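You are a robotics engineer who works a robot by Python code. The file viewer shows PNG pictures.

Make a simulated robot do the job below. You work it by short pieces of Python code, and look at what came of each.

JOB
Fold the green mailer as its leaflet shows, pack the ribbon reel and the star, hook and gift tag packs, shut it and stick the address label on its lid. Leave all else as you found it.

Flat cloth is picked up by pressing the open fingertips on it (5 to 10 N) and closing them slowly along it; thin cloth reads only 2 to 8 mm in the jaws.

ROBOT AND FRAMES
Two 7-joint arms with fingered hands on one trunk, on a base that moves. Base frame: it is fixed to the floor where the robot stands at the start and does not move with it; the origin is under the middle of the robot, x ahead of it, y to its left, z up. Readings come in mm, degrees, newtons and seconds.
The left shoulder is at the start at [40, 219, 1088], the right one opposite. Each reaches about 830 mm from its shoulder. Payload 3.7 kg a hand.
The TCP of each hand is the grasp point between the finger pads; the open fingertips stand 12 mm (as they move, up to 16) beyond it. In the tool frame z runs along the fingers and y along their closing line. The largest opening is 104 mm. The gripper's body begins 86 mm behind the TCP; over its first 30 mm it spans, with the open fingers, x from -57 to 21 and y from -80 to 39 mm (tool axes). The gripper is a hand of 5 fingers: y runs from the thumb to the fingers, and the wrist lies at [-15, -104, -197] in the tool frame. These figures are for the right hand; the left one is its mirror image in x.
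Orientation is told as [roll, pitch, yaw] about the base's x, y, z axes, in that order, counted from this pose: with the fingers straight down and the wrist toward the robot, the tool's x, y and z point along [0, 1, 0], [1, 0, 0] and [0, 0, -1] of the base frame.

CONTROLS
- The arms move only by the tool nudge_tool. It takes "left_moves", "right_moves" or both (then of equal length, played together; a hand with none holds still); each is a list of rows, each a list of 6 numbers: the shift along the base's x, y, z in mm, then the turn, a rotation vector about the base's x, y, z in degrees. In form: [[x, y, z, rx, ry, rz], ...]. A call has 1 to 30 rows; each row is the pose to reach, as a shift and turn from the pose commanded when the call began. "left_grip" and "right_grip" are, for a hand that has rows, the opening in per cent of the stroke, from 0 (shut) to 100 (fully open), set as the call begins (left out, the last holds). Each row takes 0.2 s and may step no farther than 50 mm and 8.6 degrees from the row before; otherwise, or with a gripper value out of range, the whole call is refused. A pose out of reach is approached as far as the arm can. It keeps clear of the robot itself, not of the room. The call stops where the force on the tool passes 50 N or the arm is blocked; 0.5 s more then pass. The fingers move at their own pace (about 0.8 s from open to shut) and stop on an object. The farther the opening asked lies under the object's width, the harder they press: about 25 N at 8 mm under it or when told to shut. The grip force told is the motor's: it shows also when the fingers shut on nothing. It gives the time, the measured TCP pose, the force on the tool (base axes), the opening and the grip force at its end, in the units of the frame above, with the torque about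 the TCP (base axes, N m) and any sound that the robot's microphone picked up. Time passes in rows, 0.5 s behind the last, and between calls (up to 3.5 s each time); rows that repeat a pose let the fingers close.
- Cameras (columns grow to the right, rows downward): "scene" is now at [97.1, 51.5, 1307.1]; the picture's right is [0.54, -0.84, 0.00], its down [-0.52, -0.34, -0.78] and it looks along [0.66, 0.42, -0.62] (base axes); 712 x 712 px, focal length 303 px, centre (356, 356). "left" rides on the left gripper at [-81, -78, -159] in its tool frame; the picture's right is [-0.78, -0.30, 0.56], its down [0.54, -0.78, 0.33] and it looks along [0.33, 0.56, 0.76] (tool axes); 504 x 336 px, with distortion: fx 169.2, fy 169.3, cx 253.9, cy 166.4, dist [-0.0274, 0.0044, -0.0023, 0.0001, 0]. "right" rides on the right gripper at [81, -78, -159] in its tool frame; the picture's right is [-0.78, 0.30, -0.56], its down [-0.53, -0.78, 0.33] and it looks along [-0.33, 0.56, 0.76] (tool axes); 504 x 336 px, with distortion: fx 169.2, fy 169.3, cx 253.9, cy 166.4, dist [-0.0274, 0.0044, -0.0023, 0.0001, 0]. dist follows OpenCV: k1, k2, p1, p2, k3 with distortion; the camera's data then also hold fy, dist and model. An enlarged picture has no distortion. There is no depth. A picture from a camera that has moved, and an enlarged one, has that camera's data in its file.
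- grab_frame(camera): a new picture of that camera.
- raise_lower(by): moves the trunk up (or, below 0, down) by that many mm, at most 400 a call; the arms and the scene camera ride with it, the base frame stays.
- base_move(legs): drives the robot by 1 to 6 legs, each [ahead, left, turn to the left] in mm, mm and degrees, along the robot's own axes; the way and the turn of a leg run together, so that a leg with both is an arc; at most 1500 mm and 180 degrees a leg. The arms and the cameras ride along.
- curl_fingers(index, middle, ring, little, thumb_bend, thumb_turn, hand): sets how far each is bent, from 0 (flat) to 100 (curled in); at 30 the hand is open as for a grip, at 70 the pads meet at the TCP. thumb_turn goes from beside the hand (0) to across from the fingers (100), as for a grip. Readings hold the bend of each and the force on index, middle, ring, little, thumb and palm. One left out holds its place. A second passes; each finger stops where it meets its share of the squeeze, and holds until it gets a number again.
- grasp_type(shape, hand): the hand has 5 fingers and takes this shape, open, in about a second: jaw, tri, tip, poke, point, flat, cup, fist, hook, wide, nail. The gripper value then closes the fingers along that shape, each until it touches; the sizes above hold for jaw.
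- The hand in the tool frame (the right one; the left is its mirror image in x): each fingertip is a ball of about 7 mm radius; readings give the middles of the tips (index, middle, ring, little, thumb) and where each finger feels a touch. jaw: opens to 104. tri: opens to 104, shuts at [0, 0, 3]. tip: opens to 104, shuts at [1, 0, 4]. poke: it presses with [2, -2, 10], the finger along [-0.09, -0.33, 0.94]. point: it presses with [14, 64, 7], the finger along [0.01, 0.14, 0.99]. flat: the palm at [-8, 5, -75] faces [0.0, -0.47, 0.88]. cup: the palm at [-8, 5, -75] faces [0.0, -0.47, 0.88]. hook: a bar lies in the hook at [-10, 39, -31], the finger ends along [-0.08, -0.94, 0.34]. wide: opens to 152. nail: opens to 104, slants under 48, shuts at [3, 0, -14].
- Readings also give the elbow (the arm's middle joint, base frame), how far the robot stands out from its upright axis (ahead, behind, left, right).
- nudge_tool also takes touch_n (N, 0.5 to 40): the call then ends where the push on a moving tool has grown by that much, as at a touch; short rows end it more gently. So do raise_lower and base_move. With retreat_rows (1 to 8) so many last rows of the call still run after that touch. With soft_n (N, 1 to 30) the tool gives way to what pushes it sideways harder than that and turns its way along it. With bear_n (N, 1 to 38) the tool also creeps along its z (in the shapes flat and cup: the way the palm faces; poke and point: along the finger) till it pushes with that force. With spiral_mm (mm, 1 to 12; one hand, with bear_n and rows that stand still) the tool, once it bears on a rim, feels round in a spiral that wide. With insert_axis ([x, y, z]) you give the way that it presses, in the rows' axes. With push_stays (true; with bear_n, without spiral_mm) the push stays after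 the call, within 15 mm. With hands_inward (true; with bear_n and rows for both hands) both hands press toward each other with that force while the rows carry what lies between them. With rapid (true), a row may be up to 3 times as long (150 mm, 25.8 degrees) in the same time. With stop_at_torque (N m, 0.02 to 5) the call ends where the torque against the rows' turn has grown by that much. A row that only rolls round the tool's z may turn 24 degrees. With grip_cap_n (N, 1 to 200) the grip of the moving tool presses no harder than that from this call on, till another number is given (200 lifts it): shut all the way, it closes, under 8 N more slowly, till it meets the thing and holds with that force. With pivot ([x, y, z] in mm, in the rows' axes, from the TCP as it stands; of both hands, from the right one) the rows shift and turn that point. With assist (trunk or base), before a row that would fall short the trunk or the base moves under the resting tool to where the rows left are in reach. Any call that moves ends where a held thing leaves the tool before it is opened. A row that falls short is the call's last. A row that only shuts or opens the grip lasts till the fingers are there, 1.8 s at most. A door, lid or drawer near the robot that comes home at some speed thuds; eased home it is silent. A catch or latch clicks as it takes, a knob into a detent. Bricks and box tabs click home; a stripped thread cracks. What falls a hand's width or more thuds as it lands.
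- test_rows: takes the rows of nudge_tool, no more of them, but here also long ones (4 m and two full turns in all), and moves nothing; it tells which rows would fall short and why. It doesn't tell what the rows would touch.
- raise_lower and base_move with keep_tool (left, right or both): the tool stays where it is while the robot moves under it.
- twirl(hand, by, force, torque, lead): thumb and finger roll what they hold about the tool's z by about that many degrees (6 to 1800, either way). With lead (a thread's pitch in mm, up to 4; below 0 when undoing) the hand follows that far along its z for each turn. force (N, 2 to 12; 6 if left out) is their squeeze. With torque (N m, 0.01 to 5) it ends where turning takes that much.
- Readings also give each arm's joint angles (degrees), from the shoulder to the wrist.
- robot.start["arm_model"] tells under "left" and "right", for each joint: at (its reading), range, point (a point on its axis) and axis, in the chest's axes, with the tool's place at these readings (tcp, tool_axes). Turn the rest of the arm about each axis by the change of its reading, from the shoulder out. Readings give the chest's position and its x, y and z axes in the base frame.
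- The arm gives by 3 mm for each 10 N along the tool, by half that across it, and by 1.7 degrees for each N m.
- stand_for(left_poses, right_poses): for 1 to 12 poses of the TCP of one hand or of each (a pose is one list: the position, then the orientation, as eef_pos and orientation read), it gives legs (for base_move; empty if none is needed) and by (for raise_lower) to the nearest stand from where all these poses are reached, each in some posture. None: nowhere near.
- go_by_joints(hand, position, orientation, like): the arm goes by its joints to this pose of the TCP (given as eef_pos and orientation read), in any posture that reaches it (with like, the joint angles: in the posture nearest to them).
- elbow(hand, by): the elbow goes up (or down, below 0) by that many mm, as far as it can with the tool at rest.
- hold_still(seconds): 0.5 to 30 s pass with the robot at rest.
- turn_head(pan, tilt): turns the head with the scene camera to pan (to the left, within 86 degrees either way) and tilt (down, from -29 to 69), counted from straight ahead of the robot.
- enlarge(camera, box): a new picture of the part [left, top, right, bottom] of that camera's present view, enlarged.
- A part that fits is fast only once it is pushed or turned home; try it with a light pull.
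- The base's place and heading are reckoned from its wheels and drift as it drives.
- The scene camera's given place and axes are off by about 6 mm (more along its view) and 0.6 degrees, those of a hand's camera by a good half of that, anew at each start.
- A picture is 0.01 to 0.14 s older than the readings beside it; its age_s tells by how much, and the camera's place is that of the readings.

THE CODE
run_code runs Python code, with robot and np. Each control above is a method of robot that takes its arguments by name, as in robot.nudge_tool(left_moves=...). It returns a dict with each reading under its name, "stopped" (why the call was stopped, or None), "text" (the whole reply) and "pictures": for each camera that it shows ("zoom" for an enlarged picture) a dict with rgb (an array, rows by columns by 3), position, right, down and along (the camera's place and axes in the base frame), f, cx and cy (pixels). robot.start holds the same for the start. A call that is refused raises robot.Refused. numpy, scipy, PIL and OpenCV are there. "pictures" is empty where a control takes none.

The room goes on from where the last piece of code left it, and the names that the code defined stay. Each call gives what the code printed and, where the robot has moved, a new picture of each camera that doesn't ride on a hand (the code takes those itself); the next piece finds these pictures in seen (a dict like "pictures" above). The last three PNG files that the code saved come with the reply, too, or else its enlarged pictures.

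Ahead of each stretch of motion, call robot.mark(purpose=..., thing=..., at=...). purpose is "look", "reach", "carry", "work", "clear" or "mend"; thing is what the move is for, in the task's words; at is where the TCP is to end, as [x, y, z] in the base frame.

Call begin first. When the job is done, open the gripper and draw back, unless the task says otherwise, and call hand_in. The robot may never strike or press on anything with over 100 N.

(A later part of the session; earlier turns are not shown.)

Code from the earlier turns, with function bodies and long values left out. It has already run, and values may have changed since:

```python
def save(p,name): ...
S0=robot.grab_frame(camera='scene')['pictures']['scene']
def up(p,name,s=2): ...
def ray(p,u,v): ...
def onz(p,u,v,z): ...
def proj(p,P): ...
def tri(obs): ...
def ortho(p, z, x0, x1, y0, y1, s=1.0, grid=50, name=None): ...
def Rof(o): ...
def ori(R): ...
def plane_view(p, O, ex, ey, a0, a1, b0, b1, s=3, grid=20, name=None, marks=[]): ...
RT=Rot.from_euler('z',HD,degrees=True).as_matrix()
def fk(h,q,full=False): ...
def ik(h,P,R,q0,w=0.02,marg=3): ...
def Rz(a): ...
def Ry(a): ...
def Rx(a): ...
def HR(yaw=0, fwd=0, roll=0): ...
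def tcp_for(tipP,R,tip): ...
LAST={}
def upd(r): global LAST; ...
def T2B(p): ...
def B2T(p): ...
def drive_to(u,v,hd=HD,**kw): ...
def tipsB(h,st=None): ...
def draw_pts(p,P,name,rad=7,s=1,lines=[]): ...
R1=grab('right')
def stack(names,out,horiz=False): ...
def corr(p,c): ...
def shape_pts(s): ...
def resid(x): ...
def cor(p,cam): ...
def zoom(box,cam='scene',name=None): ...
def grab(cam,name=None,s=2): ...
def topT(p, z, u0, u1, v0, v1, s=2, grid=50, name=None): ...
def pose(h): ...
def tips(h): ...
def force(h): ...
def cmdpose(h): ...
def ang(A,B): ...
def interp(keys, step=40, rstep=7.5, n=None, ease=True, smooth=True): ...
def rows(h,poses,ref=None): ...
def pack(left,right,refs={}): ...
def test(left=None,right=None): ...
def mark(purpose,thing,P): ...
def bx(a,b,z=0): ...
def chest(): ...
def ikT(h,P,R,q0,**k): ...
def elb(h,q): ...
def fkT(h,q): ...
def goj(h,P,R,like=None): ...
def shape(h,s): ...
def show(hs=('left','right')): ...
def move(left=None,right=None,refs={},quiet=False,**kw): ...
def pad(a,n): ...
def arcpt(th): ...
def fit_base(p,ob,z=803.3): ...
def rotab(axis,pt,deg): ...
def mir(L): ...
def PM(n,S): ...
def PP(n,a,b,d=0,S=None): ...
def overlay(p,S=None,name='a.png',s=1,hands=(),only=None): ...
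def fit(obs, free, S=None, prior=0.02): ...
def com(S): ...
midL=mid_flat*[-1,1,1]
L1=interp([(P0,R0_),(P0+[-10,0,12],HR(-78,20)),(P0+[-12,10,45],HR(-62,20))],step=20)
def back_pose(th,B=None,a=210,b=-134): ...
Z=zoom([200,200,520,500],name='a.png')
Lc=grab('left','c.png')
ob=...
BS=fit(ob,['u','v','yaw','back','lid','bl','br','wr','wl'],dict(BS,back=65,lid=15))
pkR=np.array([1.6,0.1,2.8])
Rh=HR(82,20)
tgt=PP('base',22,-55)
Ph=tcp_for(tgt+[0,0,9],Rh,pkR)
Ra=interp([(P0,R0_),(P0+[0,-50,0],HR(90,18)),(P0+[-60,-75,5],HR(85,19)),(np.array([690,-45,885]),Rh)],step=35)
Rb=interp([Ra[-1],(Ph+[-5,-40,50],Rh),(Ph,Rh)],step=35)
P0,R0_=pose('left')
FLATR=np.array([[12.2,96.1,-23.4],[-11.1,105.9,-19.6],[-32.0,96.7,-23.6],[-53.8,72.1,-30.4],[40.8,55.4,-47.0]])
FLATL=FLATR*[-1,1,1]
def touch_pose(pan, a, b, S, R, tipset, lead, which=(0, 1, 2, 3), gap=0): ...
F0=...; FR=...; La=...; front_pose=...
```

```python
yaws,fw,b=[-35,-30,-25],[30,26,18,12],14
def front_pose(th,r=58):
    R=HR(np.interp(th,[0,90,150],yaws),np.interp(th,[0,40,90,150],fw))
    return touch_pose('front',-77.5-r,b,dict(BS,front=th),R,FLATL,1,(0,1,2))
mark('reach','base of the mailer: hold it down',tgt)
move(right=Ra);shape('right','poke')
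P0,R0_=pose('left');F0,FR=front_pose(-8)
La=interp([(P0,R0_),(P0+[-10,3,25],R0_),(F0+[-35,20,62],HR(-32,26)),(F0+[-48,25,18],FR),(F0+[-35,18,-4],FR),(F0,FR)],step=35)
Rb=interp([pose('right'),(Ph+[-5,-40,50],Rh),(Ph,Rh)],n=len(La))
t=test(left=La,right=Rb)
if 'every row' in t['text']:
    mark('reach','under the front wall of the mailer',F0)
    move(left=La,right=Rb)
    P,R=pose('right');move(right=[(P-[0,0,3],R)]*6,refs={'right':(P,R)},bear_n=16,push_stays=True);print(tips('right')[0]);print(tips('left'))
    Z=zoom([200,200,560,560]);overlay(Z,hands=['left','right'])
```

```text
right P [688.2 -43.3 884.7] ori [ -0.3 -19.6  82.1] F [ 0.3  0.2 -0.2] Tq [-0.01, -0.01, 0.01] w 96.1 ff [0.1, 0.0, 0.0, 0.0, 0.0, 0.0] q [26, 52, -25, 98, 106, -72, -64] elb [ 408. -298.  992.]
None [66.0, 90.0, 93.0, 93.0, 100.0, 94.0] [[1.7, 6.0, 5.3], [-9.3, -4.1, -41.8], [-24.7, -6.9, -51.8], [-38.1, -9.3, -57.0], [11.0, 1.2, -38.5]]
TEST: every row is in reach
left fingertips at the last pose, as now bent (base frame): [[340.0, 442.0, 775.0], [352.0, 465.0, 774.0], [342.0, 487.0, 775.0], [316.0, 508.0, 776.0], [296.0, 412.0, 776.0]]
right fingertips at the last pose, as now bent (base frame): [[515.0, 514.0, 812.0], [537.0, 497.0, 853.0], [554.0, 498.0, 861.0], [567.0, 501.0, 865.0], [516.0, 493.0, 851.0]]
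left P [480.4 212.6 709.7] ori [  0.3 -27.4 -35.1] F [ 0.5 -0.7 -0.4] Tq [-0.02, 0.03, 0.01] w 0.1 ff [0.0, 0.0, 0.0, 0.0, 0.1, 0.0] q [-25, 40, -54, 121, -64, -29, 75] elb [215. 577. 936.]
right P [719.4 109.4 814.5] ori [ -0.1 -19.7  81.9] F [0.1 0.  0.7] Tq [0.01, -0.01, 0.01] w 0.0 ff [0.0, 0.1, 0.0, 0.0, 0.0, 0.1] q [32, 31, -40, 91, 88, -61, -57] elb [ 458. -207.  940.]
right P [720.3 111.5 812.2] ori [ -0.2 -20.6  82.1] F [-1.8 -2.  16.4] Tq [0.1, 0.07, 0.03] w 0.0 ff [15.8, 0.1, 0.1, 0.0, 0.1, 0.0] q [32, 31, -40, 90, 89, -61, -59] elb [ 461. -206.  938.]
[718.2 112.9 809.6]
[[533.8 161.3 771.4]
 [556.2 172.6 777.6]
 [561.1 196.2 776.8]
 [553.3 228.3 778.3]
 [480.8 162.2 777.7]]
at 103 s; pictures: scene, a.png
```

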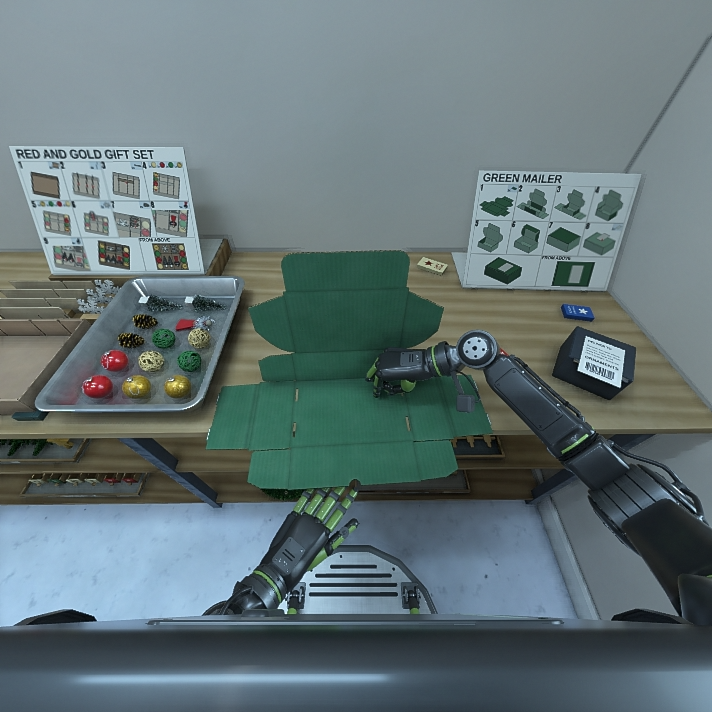

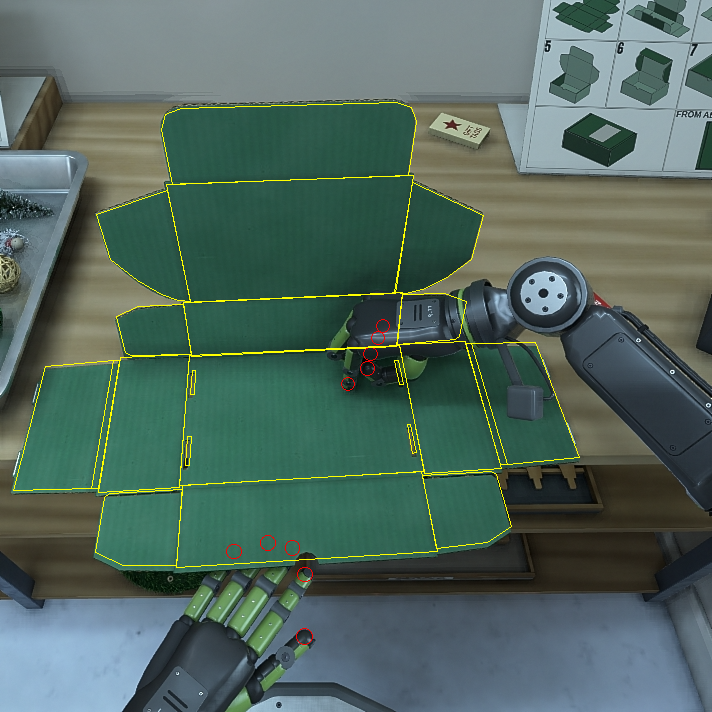

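```python
print(LAST['left_fingertips'],LAST['left_bend'])
Lr=[front_pose(t) for t in np.r_[-3,np.linspace(4,134,15),138,140]]
mark('work','front wall of the mailer: fold it well over to set the crease',Lr[-1][0])
move(left=Lr);show(['right']);print(tips('left'),LAST.get('left_touch'))
Z=zoom([230,330,490,520],name='a.png');Rc=grab('right','b.png')
```

```text
[[-11.2, 93.0, -21.0], [11.0, 106.4, -20.9], [33.1, 97.5, -24.4], [54.9, 76.1, -37.1], [-40.8, 57.0, -47.0]] [1.0, 0.0, 0.0, 0.0, 70.0, 0.0]
left P [553.3 210.3 798.6] ori [ -0.3 -12.6 -26.2] F [-8.9 -0.5 -5.2] Tq [0.01, -0.16, -0.01] w 0.1 ff [0.1, 0.1, 10.6, 0.0, 0.0, 0.0] q [-2, 34, -55, 139, -14, -70, 42] elb [313. 551. 894.]
right P [727.2 110.9 831.7] ori [ -1.2 -21.4  81.4] F [13.   1.6 19.6] Tq [0.3, -0.1, -0.2] w 0.0 ff [23.0, 0.0, 0.0, 0.0, 0.0, 0.0] q [33, 31, -39, 92, 88, -60, -56] elb [ 466. -211.  938.]
[[625.6 161.5 839.9]
 [646.7 175.4 841.1]
 [648.6 200.6 843.1]
 [636.5 230.8 850.3]
 [576.1 153.9 857.1]] [None, None, [34.1, 86.5, -46.3], None, None]
at 107 s; pictures: scene, a.png, b.png
```

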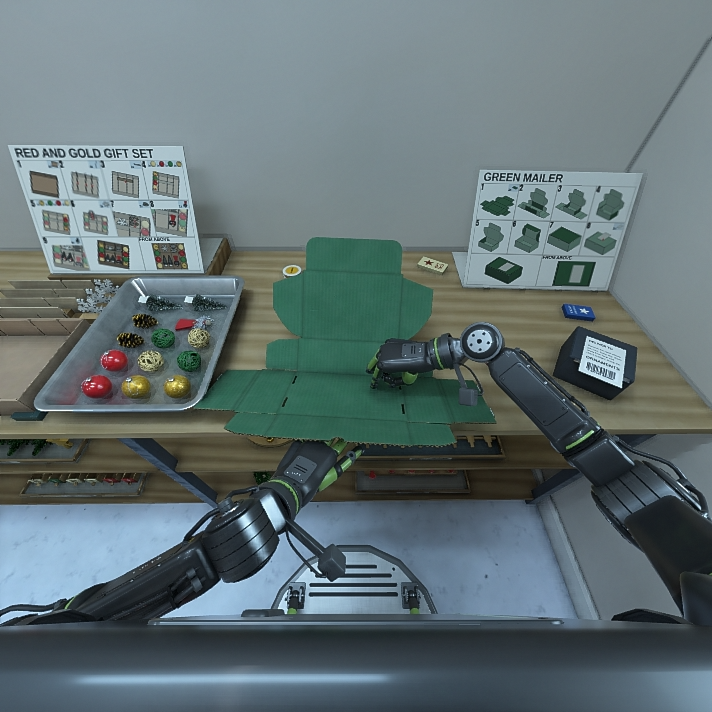

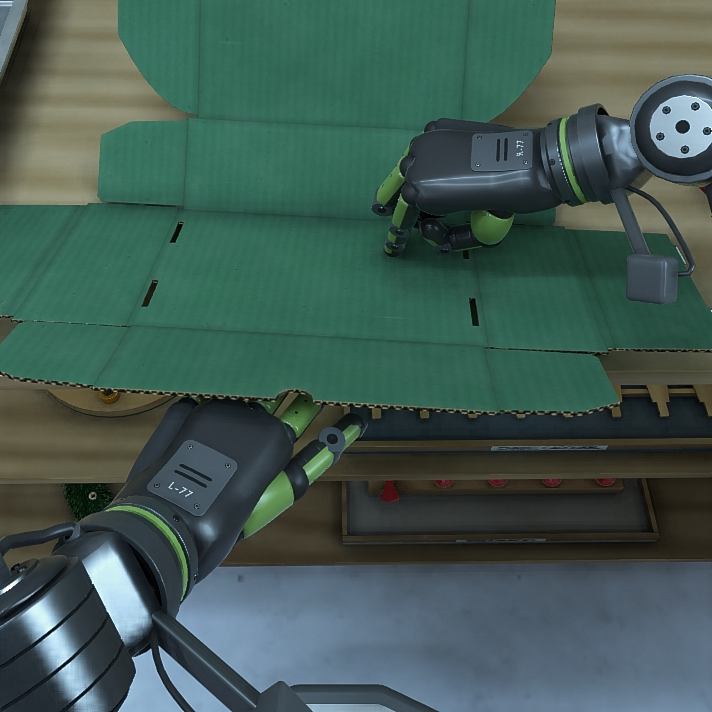

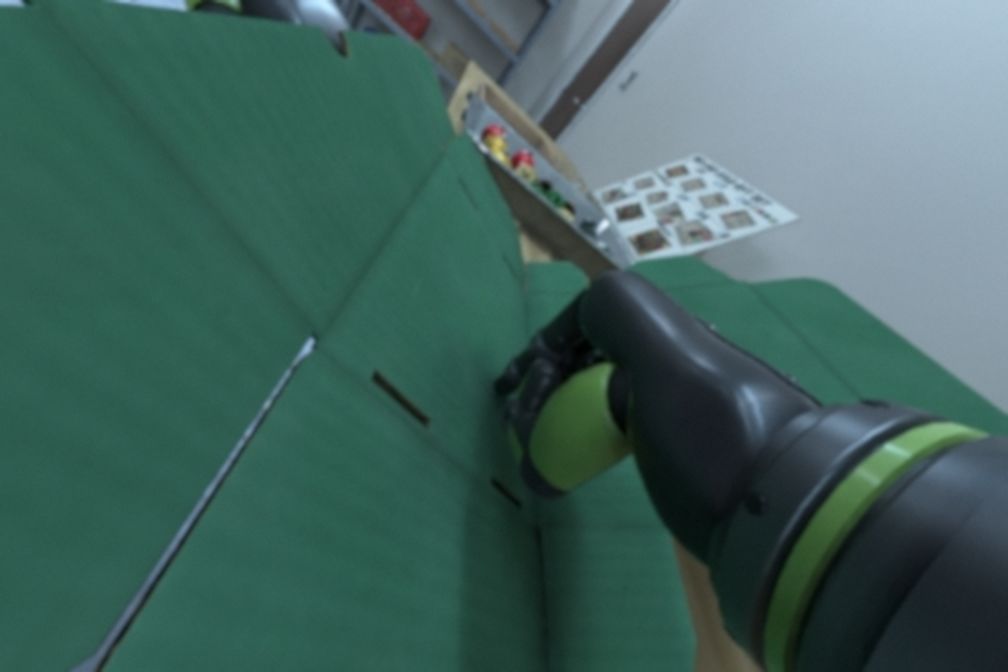

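```python
Zf=zoom([170,220,530,520],name='a.png')
ob=[(Z,'base',41,114,(176,232)),(Z,'base',-41,114,(150,294)),(Z,'base',-41,-114,(474,312)),(Z,'front',-154,117.5,(97,388)),(Z,'front',-154,-117.5,(494,412)),(Z,'back',154,109.5,(198,118)),(Z,'back',154,-109.5,(462,128)),(Z,'bl',136,191,(101,133)),(Z,'base',-77.5,-119,(486,347)),(Z,'base',-77.5,119,(130,326)),(Z,'base',77.5,119,(182,207)),
(Rc,'base',-41,-114,(200,199)),(Rc,'base',41,-114,(253,246.5)),(Rc,'base',-77.5,-119,(157,170))]
S=fit(ob,['u','v','z','yaw','tilt','roll','front','back'],dict(BS,tilt=-25,z=835,front=20,yaw=-2));overlay(Zf,S,'a.png',hands=['left','right'])
print(PP('base',-77.5,0,0,S),PP('front',-154,0,0,S),PP('base',77.5,0,0,S));print(np.linalg.inv(PM('base',S))@np.c_[tips('left'),np.ones(5)].T);print(np.linalg.inv(PM('base',S))@np.r_[tips('right')[0],1])
```

```text
{'u': 706.1, 'v': 177.8, 'z': 834.3, 'yaw': -4.6, 'tilt': -21.6, 'roll': -0.4, 'front': 12.5, 'back': 63.2} res [ 2.1 -1.1  0.9  0.2 -0.6  0.6 -4.7 -0.2  3.3  0.8 -0.7 -0.8 -0.1  2.   0.4  1.1 -0.8  1.  -0.8  1.1  0.4 -0.3  1.4  1.1  2.4  0.2  1.2  1. ]
[634.3 183.6 862.8] [571.5 188.8 905.6] [777.9 172.  805.7]
[[ -75.5  -57.4  -58.2  -74.3 -127.1]
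 [ -22.6   -7.1   18.2   47.3  -34.1]
 [ -24.   -15.4  -13.5  -11.9  -26. ]
 [   1.     1.     1.     1.     1. ]]
[ 26.  -56.    4.7   1. ]
at 107 s; pictures: a.png
```

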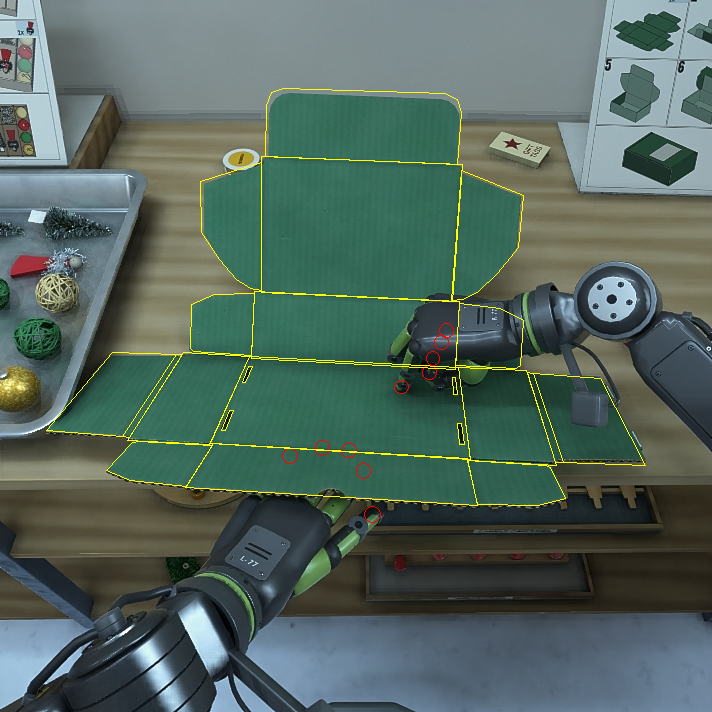

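```python
def plane_of(p,a,b):
    o,d1=ray(p,*a);_,d2=ray(p,*b);n=np.cross(d1,d2);return RT.T@n/np.linalg.norm(n),B2T(o)
pls=[plane_of(Zf,(146,195),(80,390)),plane_of(cor(R1,'right'),(322/2,172/2),(140/2,327/2)),plane_of(cor(L1,'left'),(570/2,146/2),(692/2,282/2))]
for u in (720,900,1050):
    A=np.array([n[1:] for n,o in pls]);b=np.array([n@o-n[0]*u for n,o in pls]);x=np.linalg.lstsq(A,b,rcond=None)[0];print(u,x,A@x-b)
print(PP('il',-72,279.5,0,S),PP('il',72,279.5,0,S),PP('il',-40,282.5,0,S))
Zt=zoom([150,330,270,450],name='a.png');Rt_=zoom([200,20,330,150],'right');up(Rt_,'b.png')
```

```text
Traceback (most recent call last):
  File "code57", line 3, in <module>
    pls=[plane_of(Zf,(146,195),(80,390)),plane_of(cor(R1,'right'),(322/2,172/2),(140/2,327/2)),plane_of(cor(L1,'left'),(570/2,146/2),(692/2,282/2))]
                                                                                                        ~~~^^^^^^^^^^^
  File "code15", line 3, in cor
    q=corr(p,CAL[cam]);q['raw']=p;return q
  File "code14", line 3, in corr
    M=np.stack([p['right'],p['down'],p['along']],1);U,_,Vt=np.linalg.svd(M);M=U@Vt
                ~^^^^^^^^^
TypeError: list indices must be integers or slices, not str
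at 107 s; pictures: none, as the robot has not moved
```

```python
pls=[plane_of(Zf,(146,195),(80,390)),plane_of(cor(R1,'right'),(322/2,172/2),(140/2,327/2)),plane_of(cor(S0,'scene'),(339/2,640/2),(272/2,722/2))]
for u in (720,900,1050):
    A=np.array([n[1:] for n,o in pls]);b=np.array([n@o-n[0]*u for n,o in pls]);x=np.linalg.lstsq(A,b,rcond=None)[0];print(u,x,A@x-b)
print(PP('il',-72,279.5,0,S),PP('il',72,279.5,0,S),PP('il',-40,282.5,0,S))
Zt=zoom([150,330,270,450],name='a.png');Rt_=zoom([200,20,330,150],'right');up(Rt_,'b.png')
```

```text
720 [447.  857.1] [ 2.  -1.5 -0.6]
900 [446.2 856.6] [-0.4  0.3  0.1]
1050 [445.4 856.2] [-2.5  1.8  0.7]
[661.2 461.8 859.1] [794.7 451.  806. ] [691.1 462.4 847.3]
at 107 s; pictures: a.png, b.png
```

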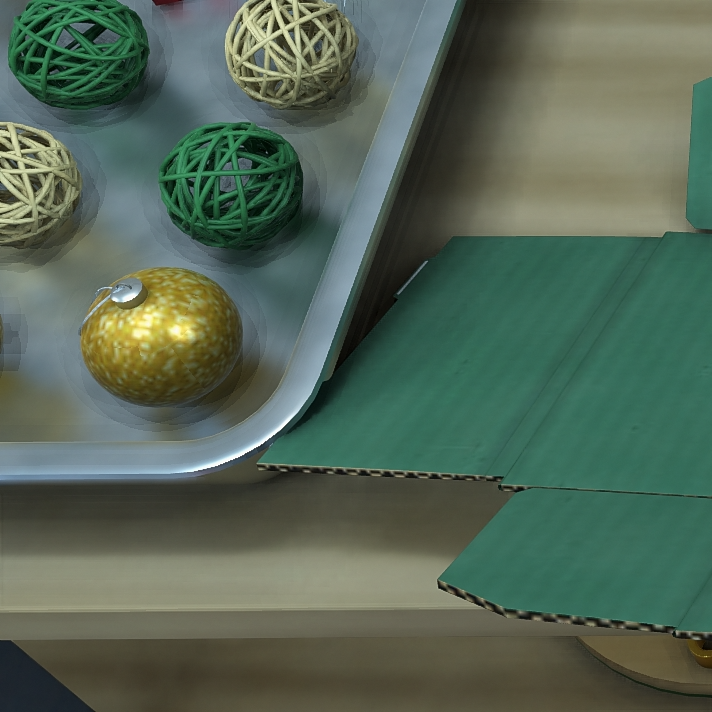

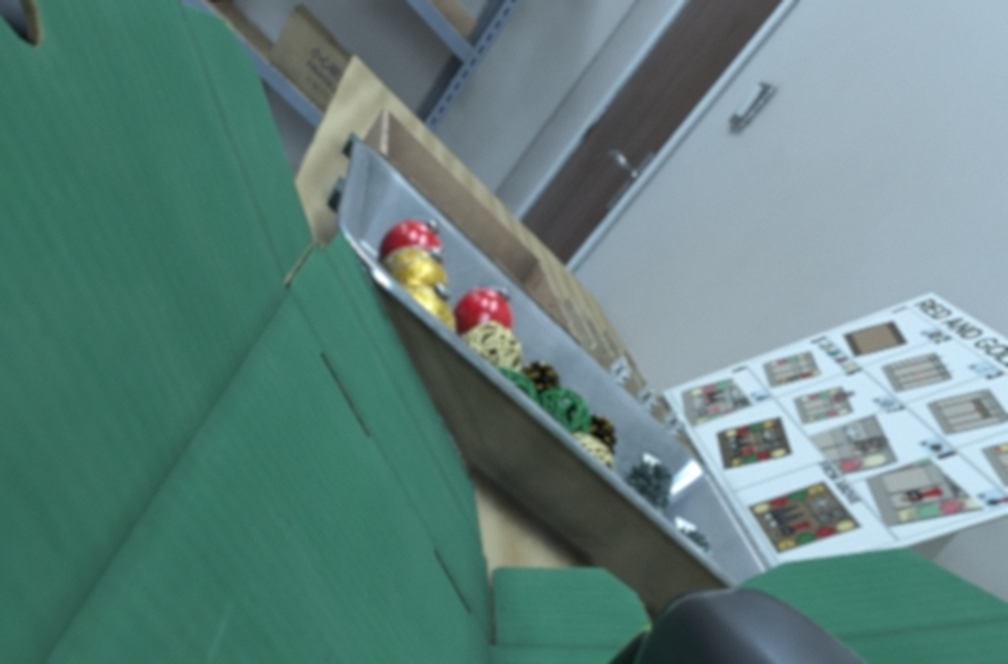

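```python
P0,R0_=pose('left');ringL=FLATL[2]
T0=tips('left')[2]
kl=[(P0,R0_),(tcp_for([628,203,824],HR(-27,16),ringL),HR(-27,16)),(tcp_for([598,208,808],HR(-29,23),ringL),HR(-29,23)),(tcp_for([566,215,792],HR(-30,29),ringL),HR(-30,29))]
Lr=interp(kl,step=12,rstep=3)
mark('mend','mailer blank: let the base down again',Lr[-1][0])
t=test(left=Lr)
if 'every row' in t['text']:
    move(left=Lr);show(['right']);print(tips('left'),tips('right')[0])
    Z=zoom([190,230,550,530],name='a.png');Rc=grab('right','b.png')
```

```text
TEST: every row is in reach
left fingertips at the last pose, as now bent (base frame): [[339.0, 464.0, 789.0], [350.0, 488.0, 795.0], [338.0, 509.0, 794.0], [310.0, 529.0, 794.0], [299.0, 431.0, 794.0]]
left P [490.9 224.8 726.4] ori [  0.  -29.6 -29.5] F [-0.1  0.6 -0.5] Tq [-0.0, 0.05, 0.03] w 0.1 ff [0.0, 0.0, 0.4, 0.1, 0.0, 0.1] q [-29, 39, -49, 123, -68, -30, 78] elb [200. 574. 936.]
right P [718.8 109.5 812.2] ori [ -0.  -20.2  82. ] F [-4.4 -5.5 17. ] Tq [-0.08, 0.16, 0.06] w 0.0 ff [17.4, 0.1, 0.0, 0.1, 0.0, 0.0] q [32, 31, -40, 90, 88, -61, -58] elb [ 460. -206.  943.]
[[547.4 178.8 791.6]
 [567.9 192.6 795.3]
 [570.6 216.2 795.8]
 [559.3 249.2 795.2]
 [493.8 176.4 795.4]] [713.3 101.2 809.2]
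at 111 s; pictures: scene, a.png, b.png
```

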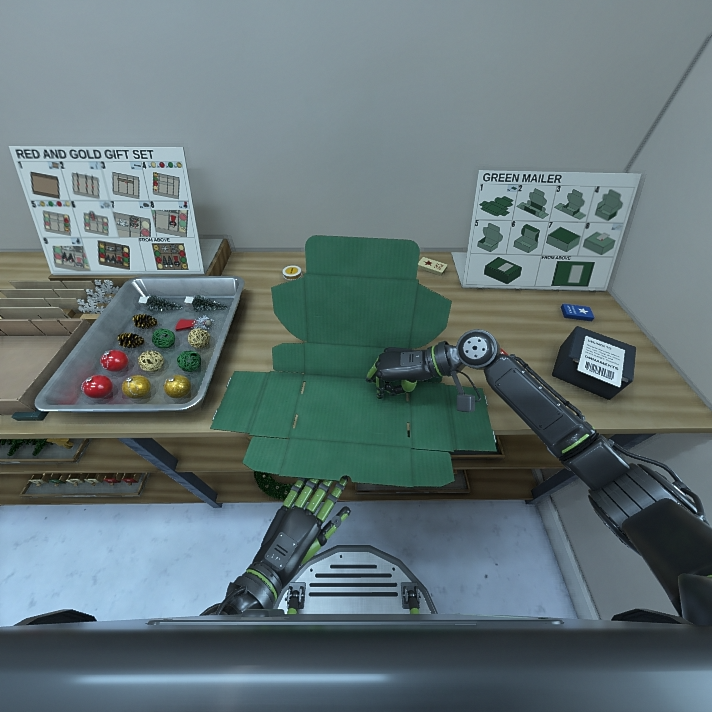

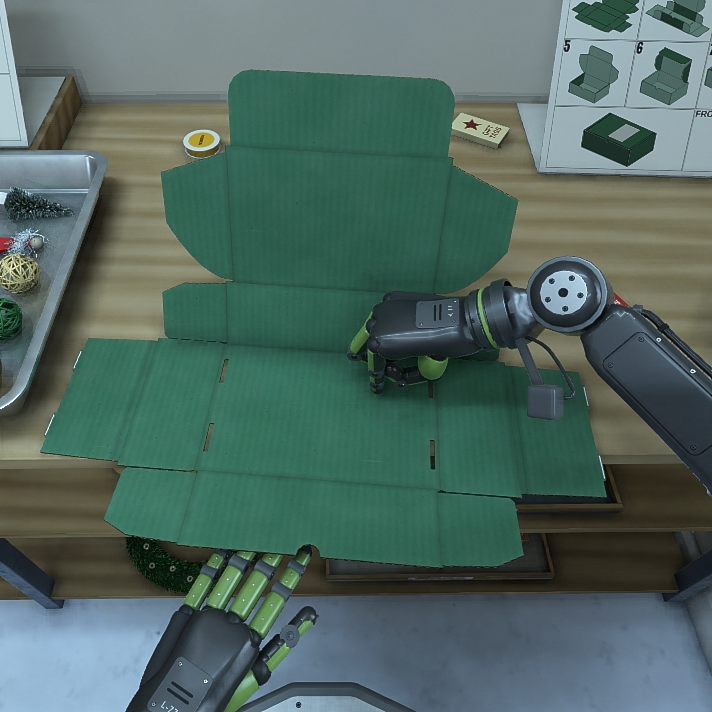

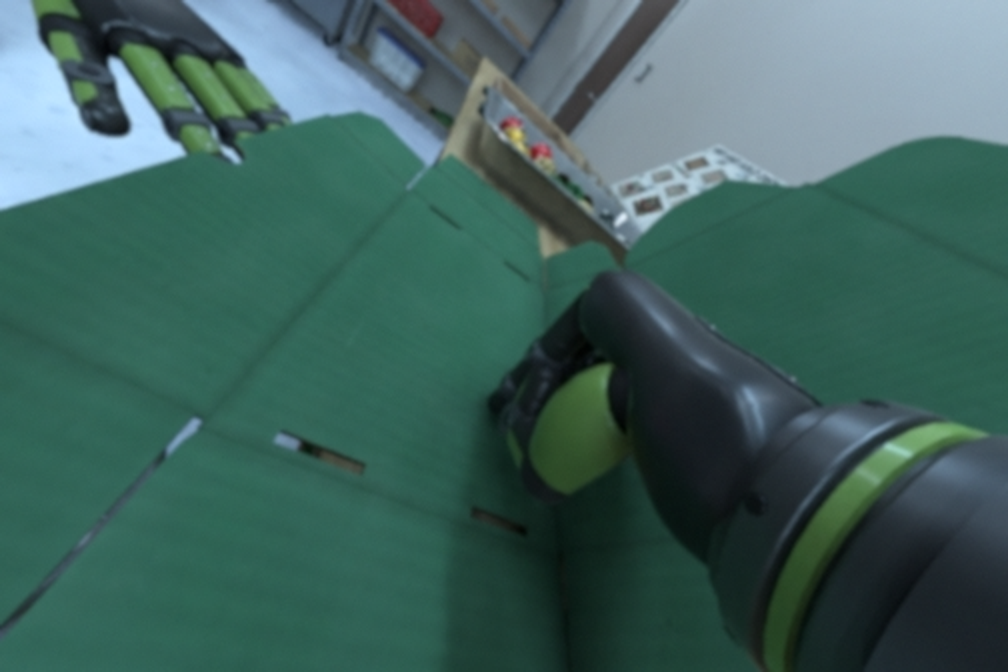

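```python
ob=[(Z,'base',41,114,(225,371)),(Z,'base',-41,114,(208,437)),(Z,'base',-41,-114,(432,454)),(Z,'il',-72,279.5,(41,451)),(Z,'il',72,279.5,(87,339)),(Z,'ir',-72,-279.5,(606,496)),(Z,'front',-154,117.5,(178,542)),(Z,'front',-154,-117.5,(444,566)),
(Z,'back',154,109.5,(232,280)),(Z,'back',154,-109.5,(438,292)),(Z,'bl',136,191,(163,292)),(Z,'lid',305,109.5,(225,146)),(Z,'lid',305,-109.5,(453,158)),(Z,'wr',275,-177.5,(518,200)),(Z,'wl',275,177.5,(162,173)),(Rc,'base',-41,-114,(160,226.5)),(Rc,'base',41,-114,(249.5,260.5))]
BS=fit(ob,['u','v','yaw','front','back','lid','wr'],dict(BS,front=5,yaw=-4,back=55));overlay(Z,hands=['left','right'])
print(np.linalg.inv(PM('base',BS))@np.r_[tips('right')[0],1],LAST['right_fingertips'][0],LAST['right_bend'],LAST['left_fingertips'])
```

```text
{'u': 689.9, 'v': 160.5, 'yaw': -5.4, 'front': 9.9, 'back': 59.5, 'lid': 11.2, 'wr': 16.5} res [-0.3 -0.6  1.5 -0.2  0.5 -0.  -0.2  1.1  1.7 -1.   0.   0.9 -0.4  0.6 -1.3 -0.9  2.   2.2 -5.6  3.1  0.7 -0.3  1.7  0.9 -1.4  1.2 -0.5 -0.2 -0.2
 -0.2  0.9  0.9  1.1  1.1]
[ 28.9 -56.8   5.9   1. ] [4.3, -9.5, -0.3] [74.0, 93.0, 95.0, 96.0, 100.0, 100.0] [[-12.3, 94.6, -21.2], [9.9, 106.1, -19.0], [31.7, 98.3, -24.0], [54.9, 75.3, -36.4], [-40.8, 57.0, -47.0]]
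at 111 s; pictures: a.png
```

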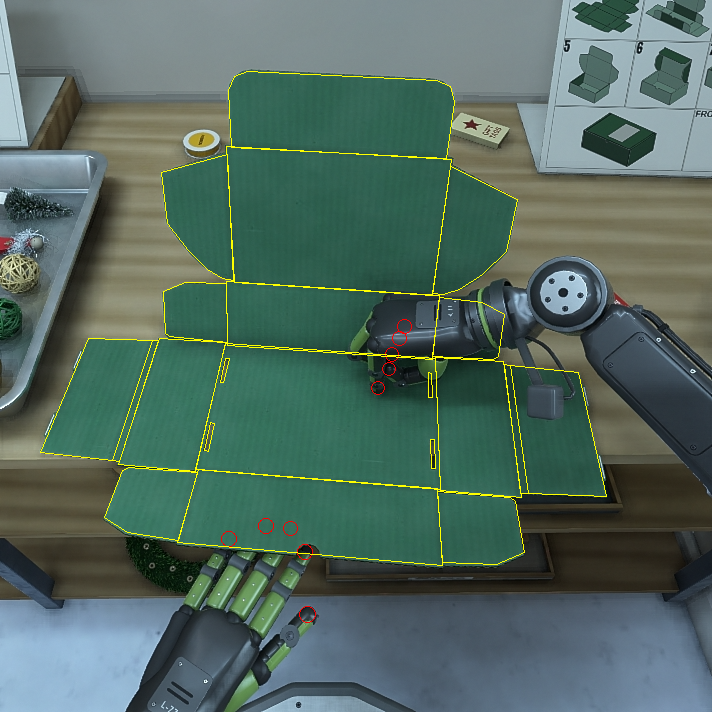

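```python
Rh=HR(80,22);tgt=PP('base',16,-58)
P0,R0_=pose('right')
mark('mend','base of the mailer: hold it down more firmly',tgt)
move(right=interp([(P0,R0_),(P0+[-2,0,9],R0_),(tcp_for(tgt+[0,0,10],Rh,pkR),Rh)],n=5,ease=False));print(LAST['right_fingertips'][0],tips('right')[0])
P,R=pose('right');move(right=[(P-[0,0,4],R)]*7,refs={'right':(P,R)},bear_n=25);print(tips('right')[0],LAST['right_fingertips'][0])
yaws,fw,b=[-31,-29,-26],[30,26,18,12],36
def front_pose(th,r=66):
    R=HR(np.interp(th,[0,90,150],yaws),np.interp(th,[0,40,90,150],fw))
    return touch_pose('front',-77.5-r,b,dict(BS,front=th),R,FLATL,1,(0,1,2))
Lr=[front_pose(t) for t in np.r_[2,5,np.linspace(10,60,8)]]
test(left=Lr+[front_pose(t) for t in np.linspace(70,150,9)])
mark('work','front wall of the mailer: fold it up',Lr[-1][0])
move(left=Lr);show(['right']);print(tips('right')[0],LAST.get('left_touch'))
Z=zoom([190,230,550,530]);overlay(Z,dict(BS,front=60),hands=['left']);Rc=grab('right');overlay(Rc,dict(BS,front=60),'b.png',s=2)
```

```text
right P [702.1  98.1 812.7] ori [  0.3 -21.8  79.8] F [0.2 0.3 0.1] Tq [0.0, 0.0, 0.03] w 0.0 ff [0.0, 0.1, 0.1, 0.1, 0.0, 0.0] q [27, 34, -38, 96, 89, -58, -57] elb [ 435. -222.  935.]
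[2.0, 1.7, 3.2] [700.6 101.2 810.4]
right P [703.9 101.  811.3] ori [  0.1 -22.7  80. ] F [-2.9 -3.2 23.9] Tq [0.15, 0.13, 0.01] w 0.0 ff [24.0, 0.1, 0.1, 0.0, 0.0, 0.0] q [27, 34, -38, 94, 90, -58, -59] elb [ 437. -220.  936.]
[701.2 102.4 810.2] [2.9, 0.4, 1.4]
TEST: left hand would fall short: row 12, 13, 14, 15, 16 (row 12: joint 4 at its end (1 is at the shoulder); short by 11.0 mm and 2.0 degrees; another posture of the arm reaches the last pose; with assist the robot looks for a place from which the rows are in reach)
left fingertips at the last pose, as now bent (base frame): [[420.0, 526.0, 840.0], [428.0, 550.0, 841.0], [414.0, 570.0, 841.0], [389.0, 589.0, 851.0], [384.0, 491.0, 858.0]]
left P [490.1 242.3 795.4] ori [  0.  -22.1 -29.8] F [-2.   0.3 -2.5] Tq [0.04, 0.19, 0.0] w 0.1 ff [0.1, 2.2, 1.8, 0.0, 0.1, 0.0] q [-24, 47, -52, 142, -39, -47, 55] elb [230. 609. 957.]
right P [704.5 101.4 813. ] ori [ -0.  -22.8  79.9] F [-1.8  2.6 22.9] Tq [0.12, 0.13, 0.01] w 0.0 ff [23.2, 0.1, 0.0, 0.1, 0.1, 0.0] q [27, 33, -38, 95, 90, -58, -58] elb [ 438. -217.  935.]
[701.6  99.8 810.2] [None, [14.2, 114.7, -19.3], [36.7, 104.8, -23.5], None, None]
at 116 s; pictures: scene, a.png, b.png
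```

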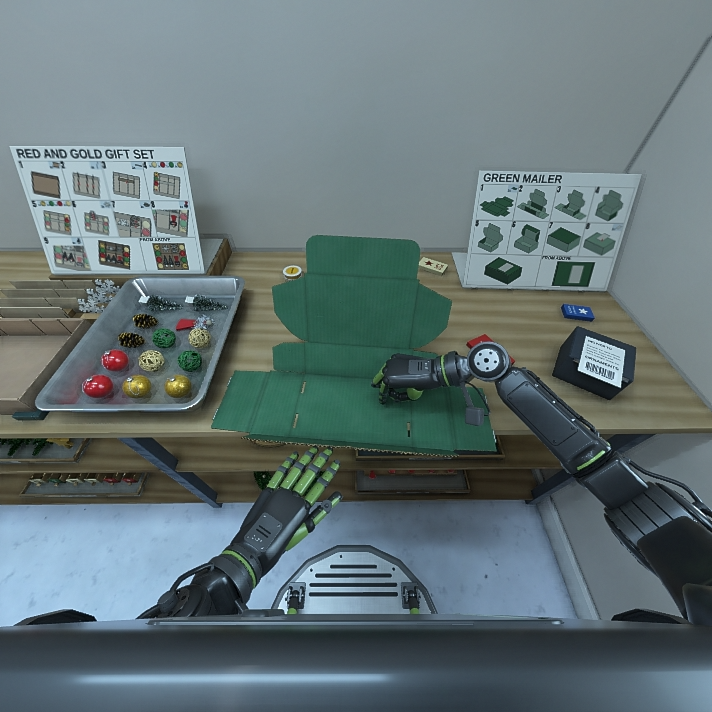

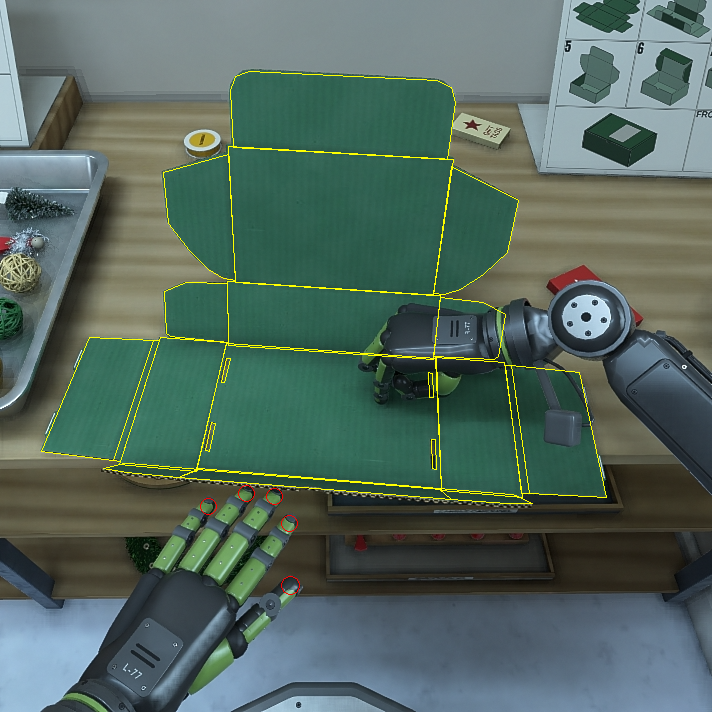

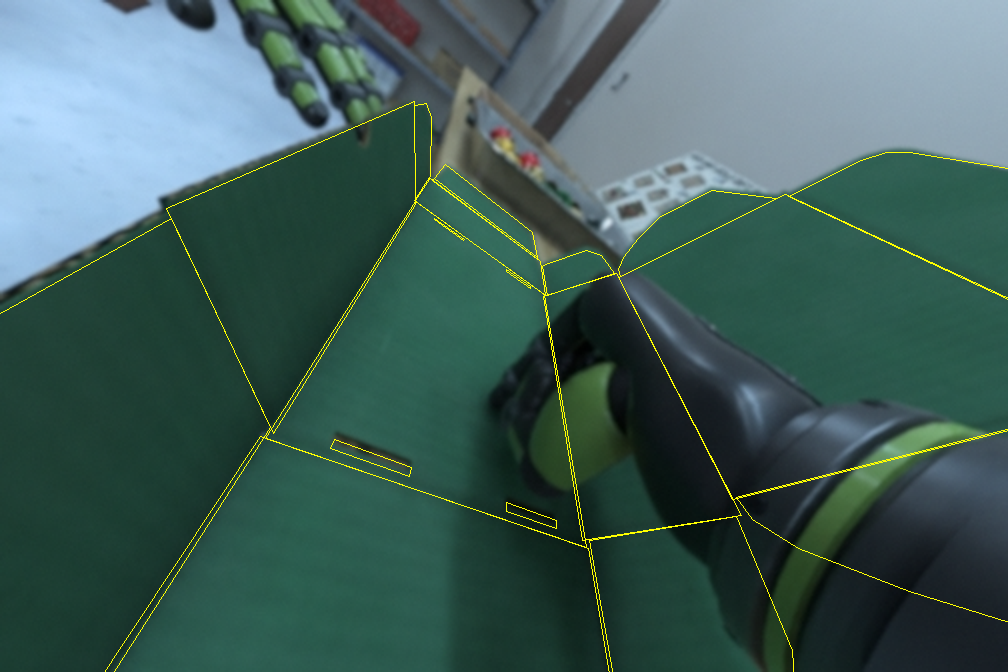

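```python
def front_pose(th):
    r=np.interp(th,[60,120],[66,62]);R=HR(np.interp(th,[60,90,150],[-30,-28,-25]),np.interp(th,[60,75,110,150],[22.8,25,25,16]))
    return touch_pose('front',-77.5-r,np.interp(th,[60,110],[36,28]),dict(BS,front=th),R,FLATL,1,(0,1,2))
Lr=[front_pose(t) for t in np.r_[np.linspace(66,134,9),139,141]]
t=test(left=Lr+[front_pose(150),front_pose(160)])
if 'every row' in t['text']:
    mark('work','front wall of the mailer: fold it well over to set the crease',Lr[-1][0])
    move(left=Lr);show(['right']);print(tips('right')[0],LAST.get('left_touch'))
    Z=zoom([220,320,500,520]);overlay(Z,dict(BS,front=140),hands=['left']);Rc=grab('right');overlay(Rc,dict(BS,front=140),'b.png',s=2)
```

```text
TEST: every row is in reach
left fingertips at the last pose, as now bent (base frame): [[428.0, 522.0, 830.0], [437.0, 546.0, 832.0], [422.0, 566.0, 834.0], [393.0, 583.0, 838.0], [391.0, 485.0, 844.0]]
left P [569.4 222.1 798. ] ori [ -0.  -19.4 -25.3] F [-2.5  0.8  3. ] Tq [-0.12, -0.37, -0.01] w 0.1 ff [0.0, 2.1, 1.6, 0.0, 0.0, 0.0] q [-6, 37, -53, 137, -20, -59, 46] elb [297. 564. 906.]
right P [703.3 102.7 811.9] ori [ -0.1 -22.8  79.9] F [ 1.1  4.1 22.4] Tq [0.14, 0.11, -0.03] w 0.0 ff [22.9, 0.0, 0.0, 0.0, 0.0, 0.0] q [27, 33, -38, 95, 90, -58, -58] elb [ 439. -223.  934.]
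[699.8 100.3 809.8] [None, [11.2, 109.4, -15.5], [34.4, 99.2, -16.9], None, None]
at 119 s; pictures: scene, a.png, b.png
```

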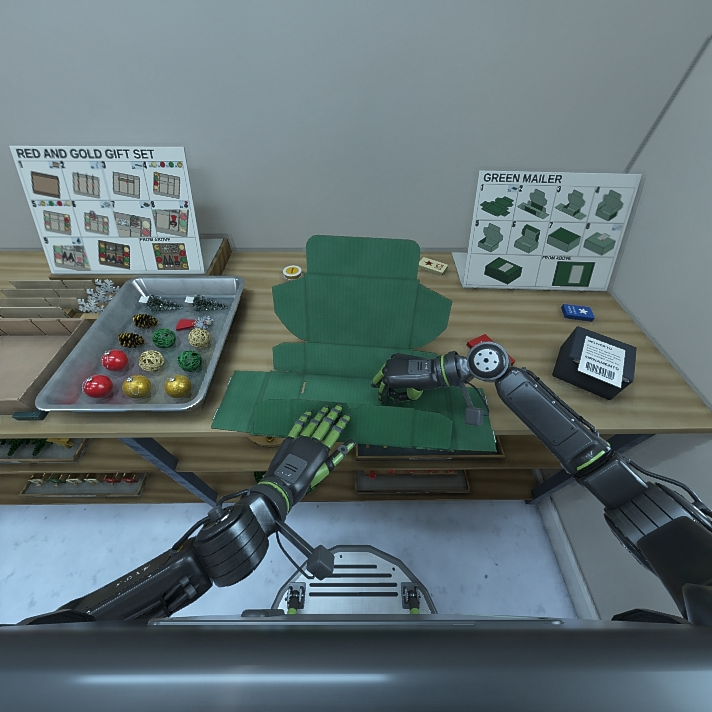

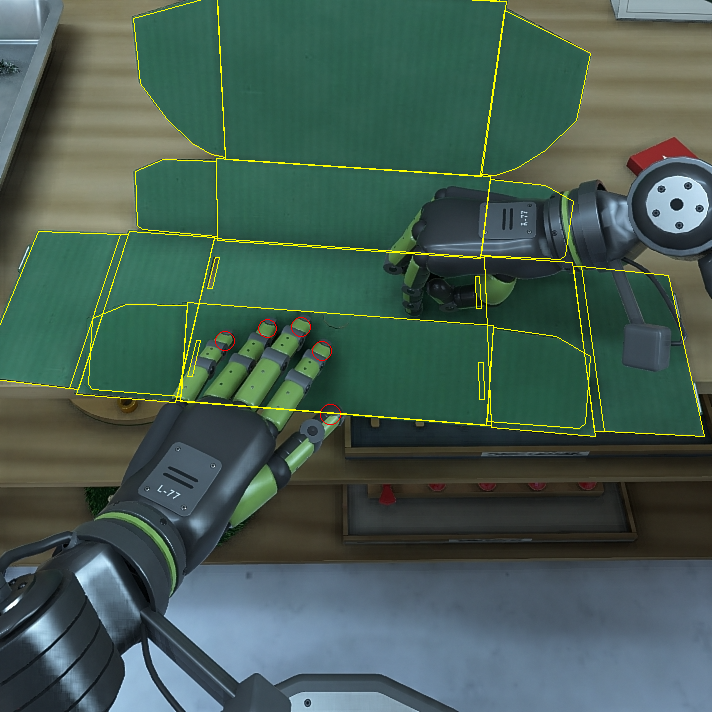

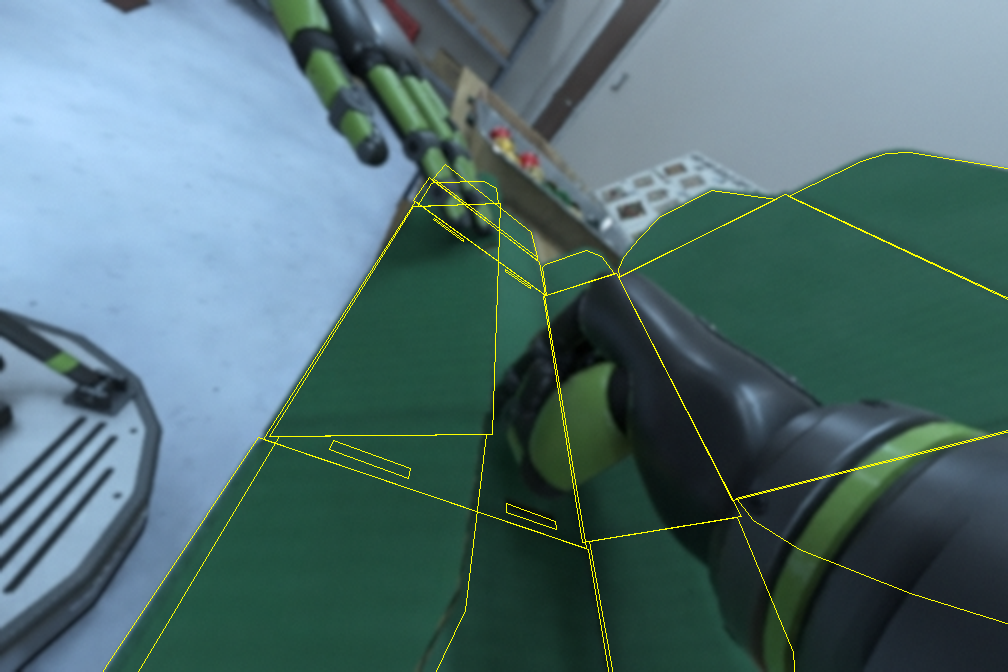

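```python
Lr=[front_pose(t) for t in (144,148,152,156,159)]
move(left=Lr,touch_n=12);print(LAST.get('left_touch'))
Z=zoom([250,350,480,500]);overlay(Z,dict(BS,front=150),hands=['left']);Rc=zoom([120,60,330,330],'right');overlay(Rc,dict(BS,front=150),'b.png',s=2);save(Z,'c.png')
```

```text
NOTE: ["stopped in row 5 (left hand): the force on the tool changed by as much as was asked; the commanded pose now lies on the row's line, as far along as the tool got"]
left P [577.1 218.9 798.5] ori [  0.4 -19.1 -25.5] F [-2.   1.2  4.1] Tq [-0.2, -0.5, -0.02] w 0.1 ff [0.1, 4.6, 0.1, 0.0, 0.0, 0.0] q [-4, 36, -52, 136, -19, -60, 44] elb [302. 560. 902.]
[None, [13.2, 106.8, -14.0], None, None, None]
at 121 s; pictures: scene, a.png, b.png, c.png
```

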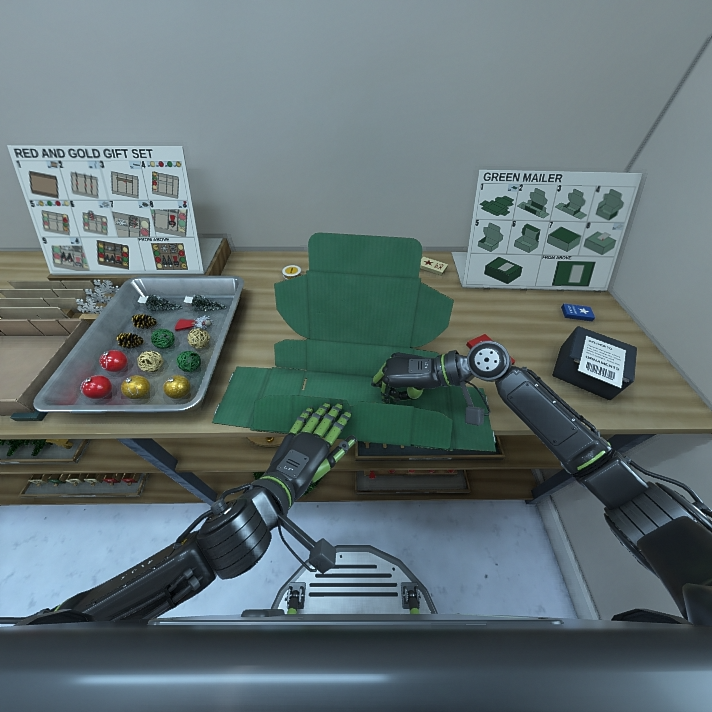

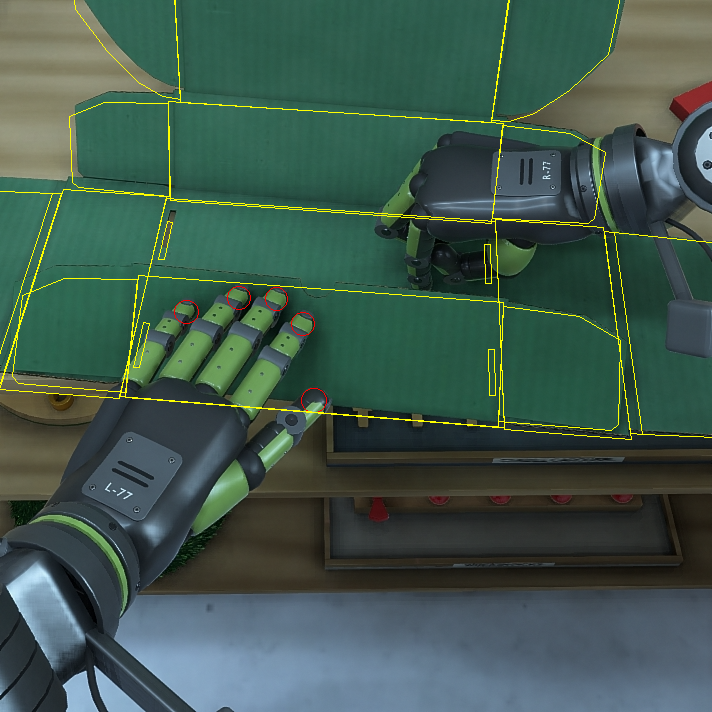

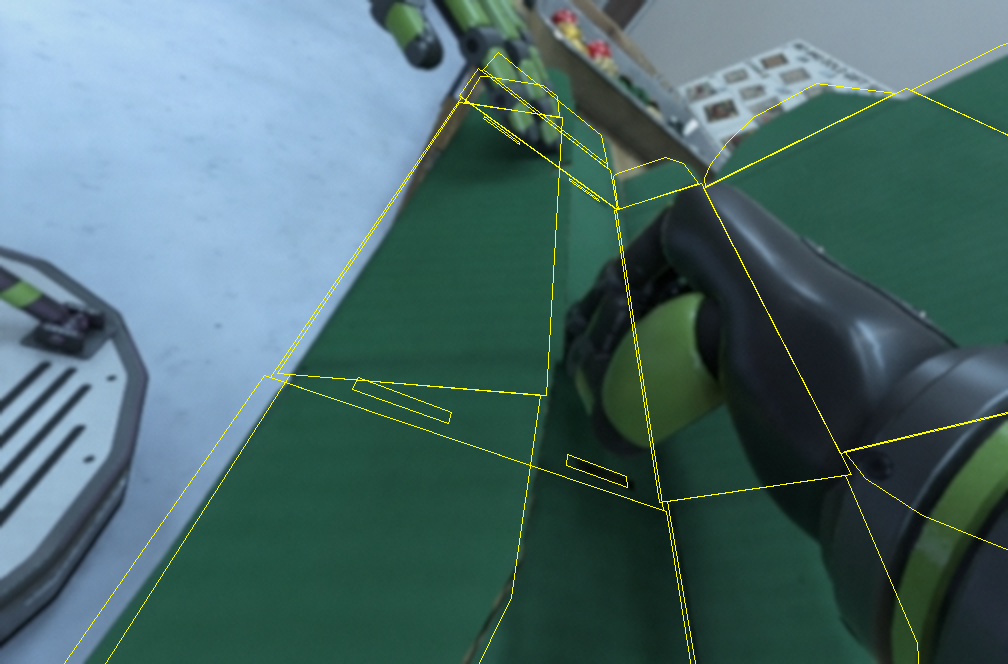

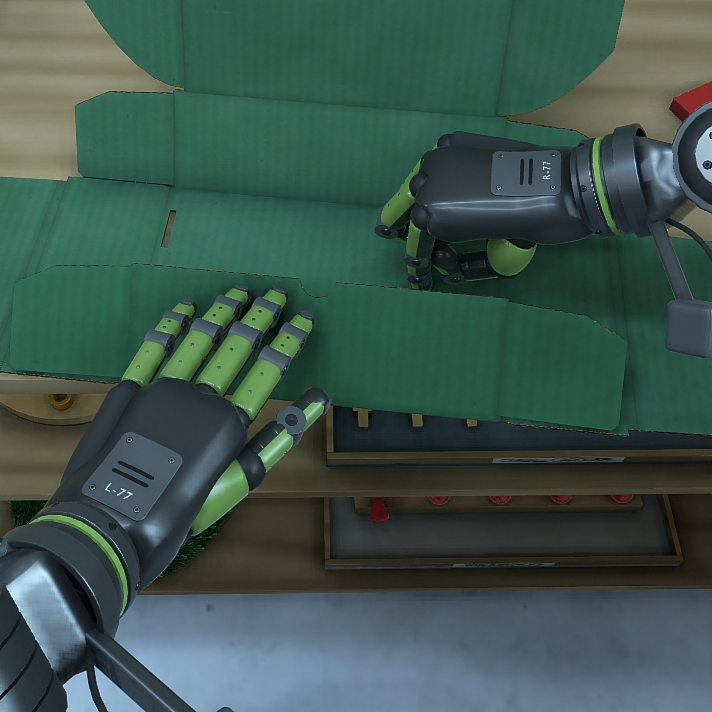

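```python
ob=[(Z,'base',41,114,(169,229)),(Z,'back',154,109.5,(184,90)),(Z,'back',154,-109.5,(497,116)),(Z,'base',77.5,119,(173,186)),(Z,'front',-154,117.5,(135,263),-3),(Z,'front',-154,-117.5,(507,298),-3),(Z,'fr',-136,-191,(627,340),-3),(Z,'fl',-136,191,(17,280),-3),(Z,'or',-79,-198,(628,434)),(Z,'front',-154,10.5,(300,278),-3),(Z,'front',-154,-10.5,(336,282),-3)]
S=fit(ob,['u','v','yaw','front','back','fl','fr'],dict(BS,front=143))
BS=dict(S)
Lr=[front_pose(t) for t in np.r_[140,np.linspace(132,68,8)]]
mark('clear','front wall of the mailer: let it spring back',Lr[-1][0])
move(left=Lr);print(LAST.get('left_touch'))
Z=zoom([190,230,550,530],name='a.png');Rc=grab('right','b.png');Lc=grab('left','c.png')
```

```text
{'u': 698.3, 'v': 159.7, 'yaw': -6.8, 'front': 138.9, 'back': 60.2, 'fl': -2.3, 'fr': -5.4} res [ 0.7 -1.3  2.2  1.3 -1.8  0.7  0.4  0.6 -0.8 -0.2 -0.3 -0.4 -0.6  0.4  0.5  1.  -0.6 -0.6  1.6  0.4 -1.1 -0.5]
left P [507.8 242.9 794.6] ori [  0.1 -22.7 -29.2] F [ 1.  -0.3 -0.6] Tq [0.05, 0.0, -0.01] w 0.1 ff [0.0, 0.1, 0.1, 0.1, 0.0, 0.0] q [-22, 46, -50, 141, -36, -46, 53] elb [235. 607. 949.]
[None, [13.2, 106.8, -14.0], None, None, None]
at 124 s; pictures: scene, a.png, b.png, c.png
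```

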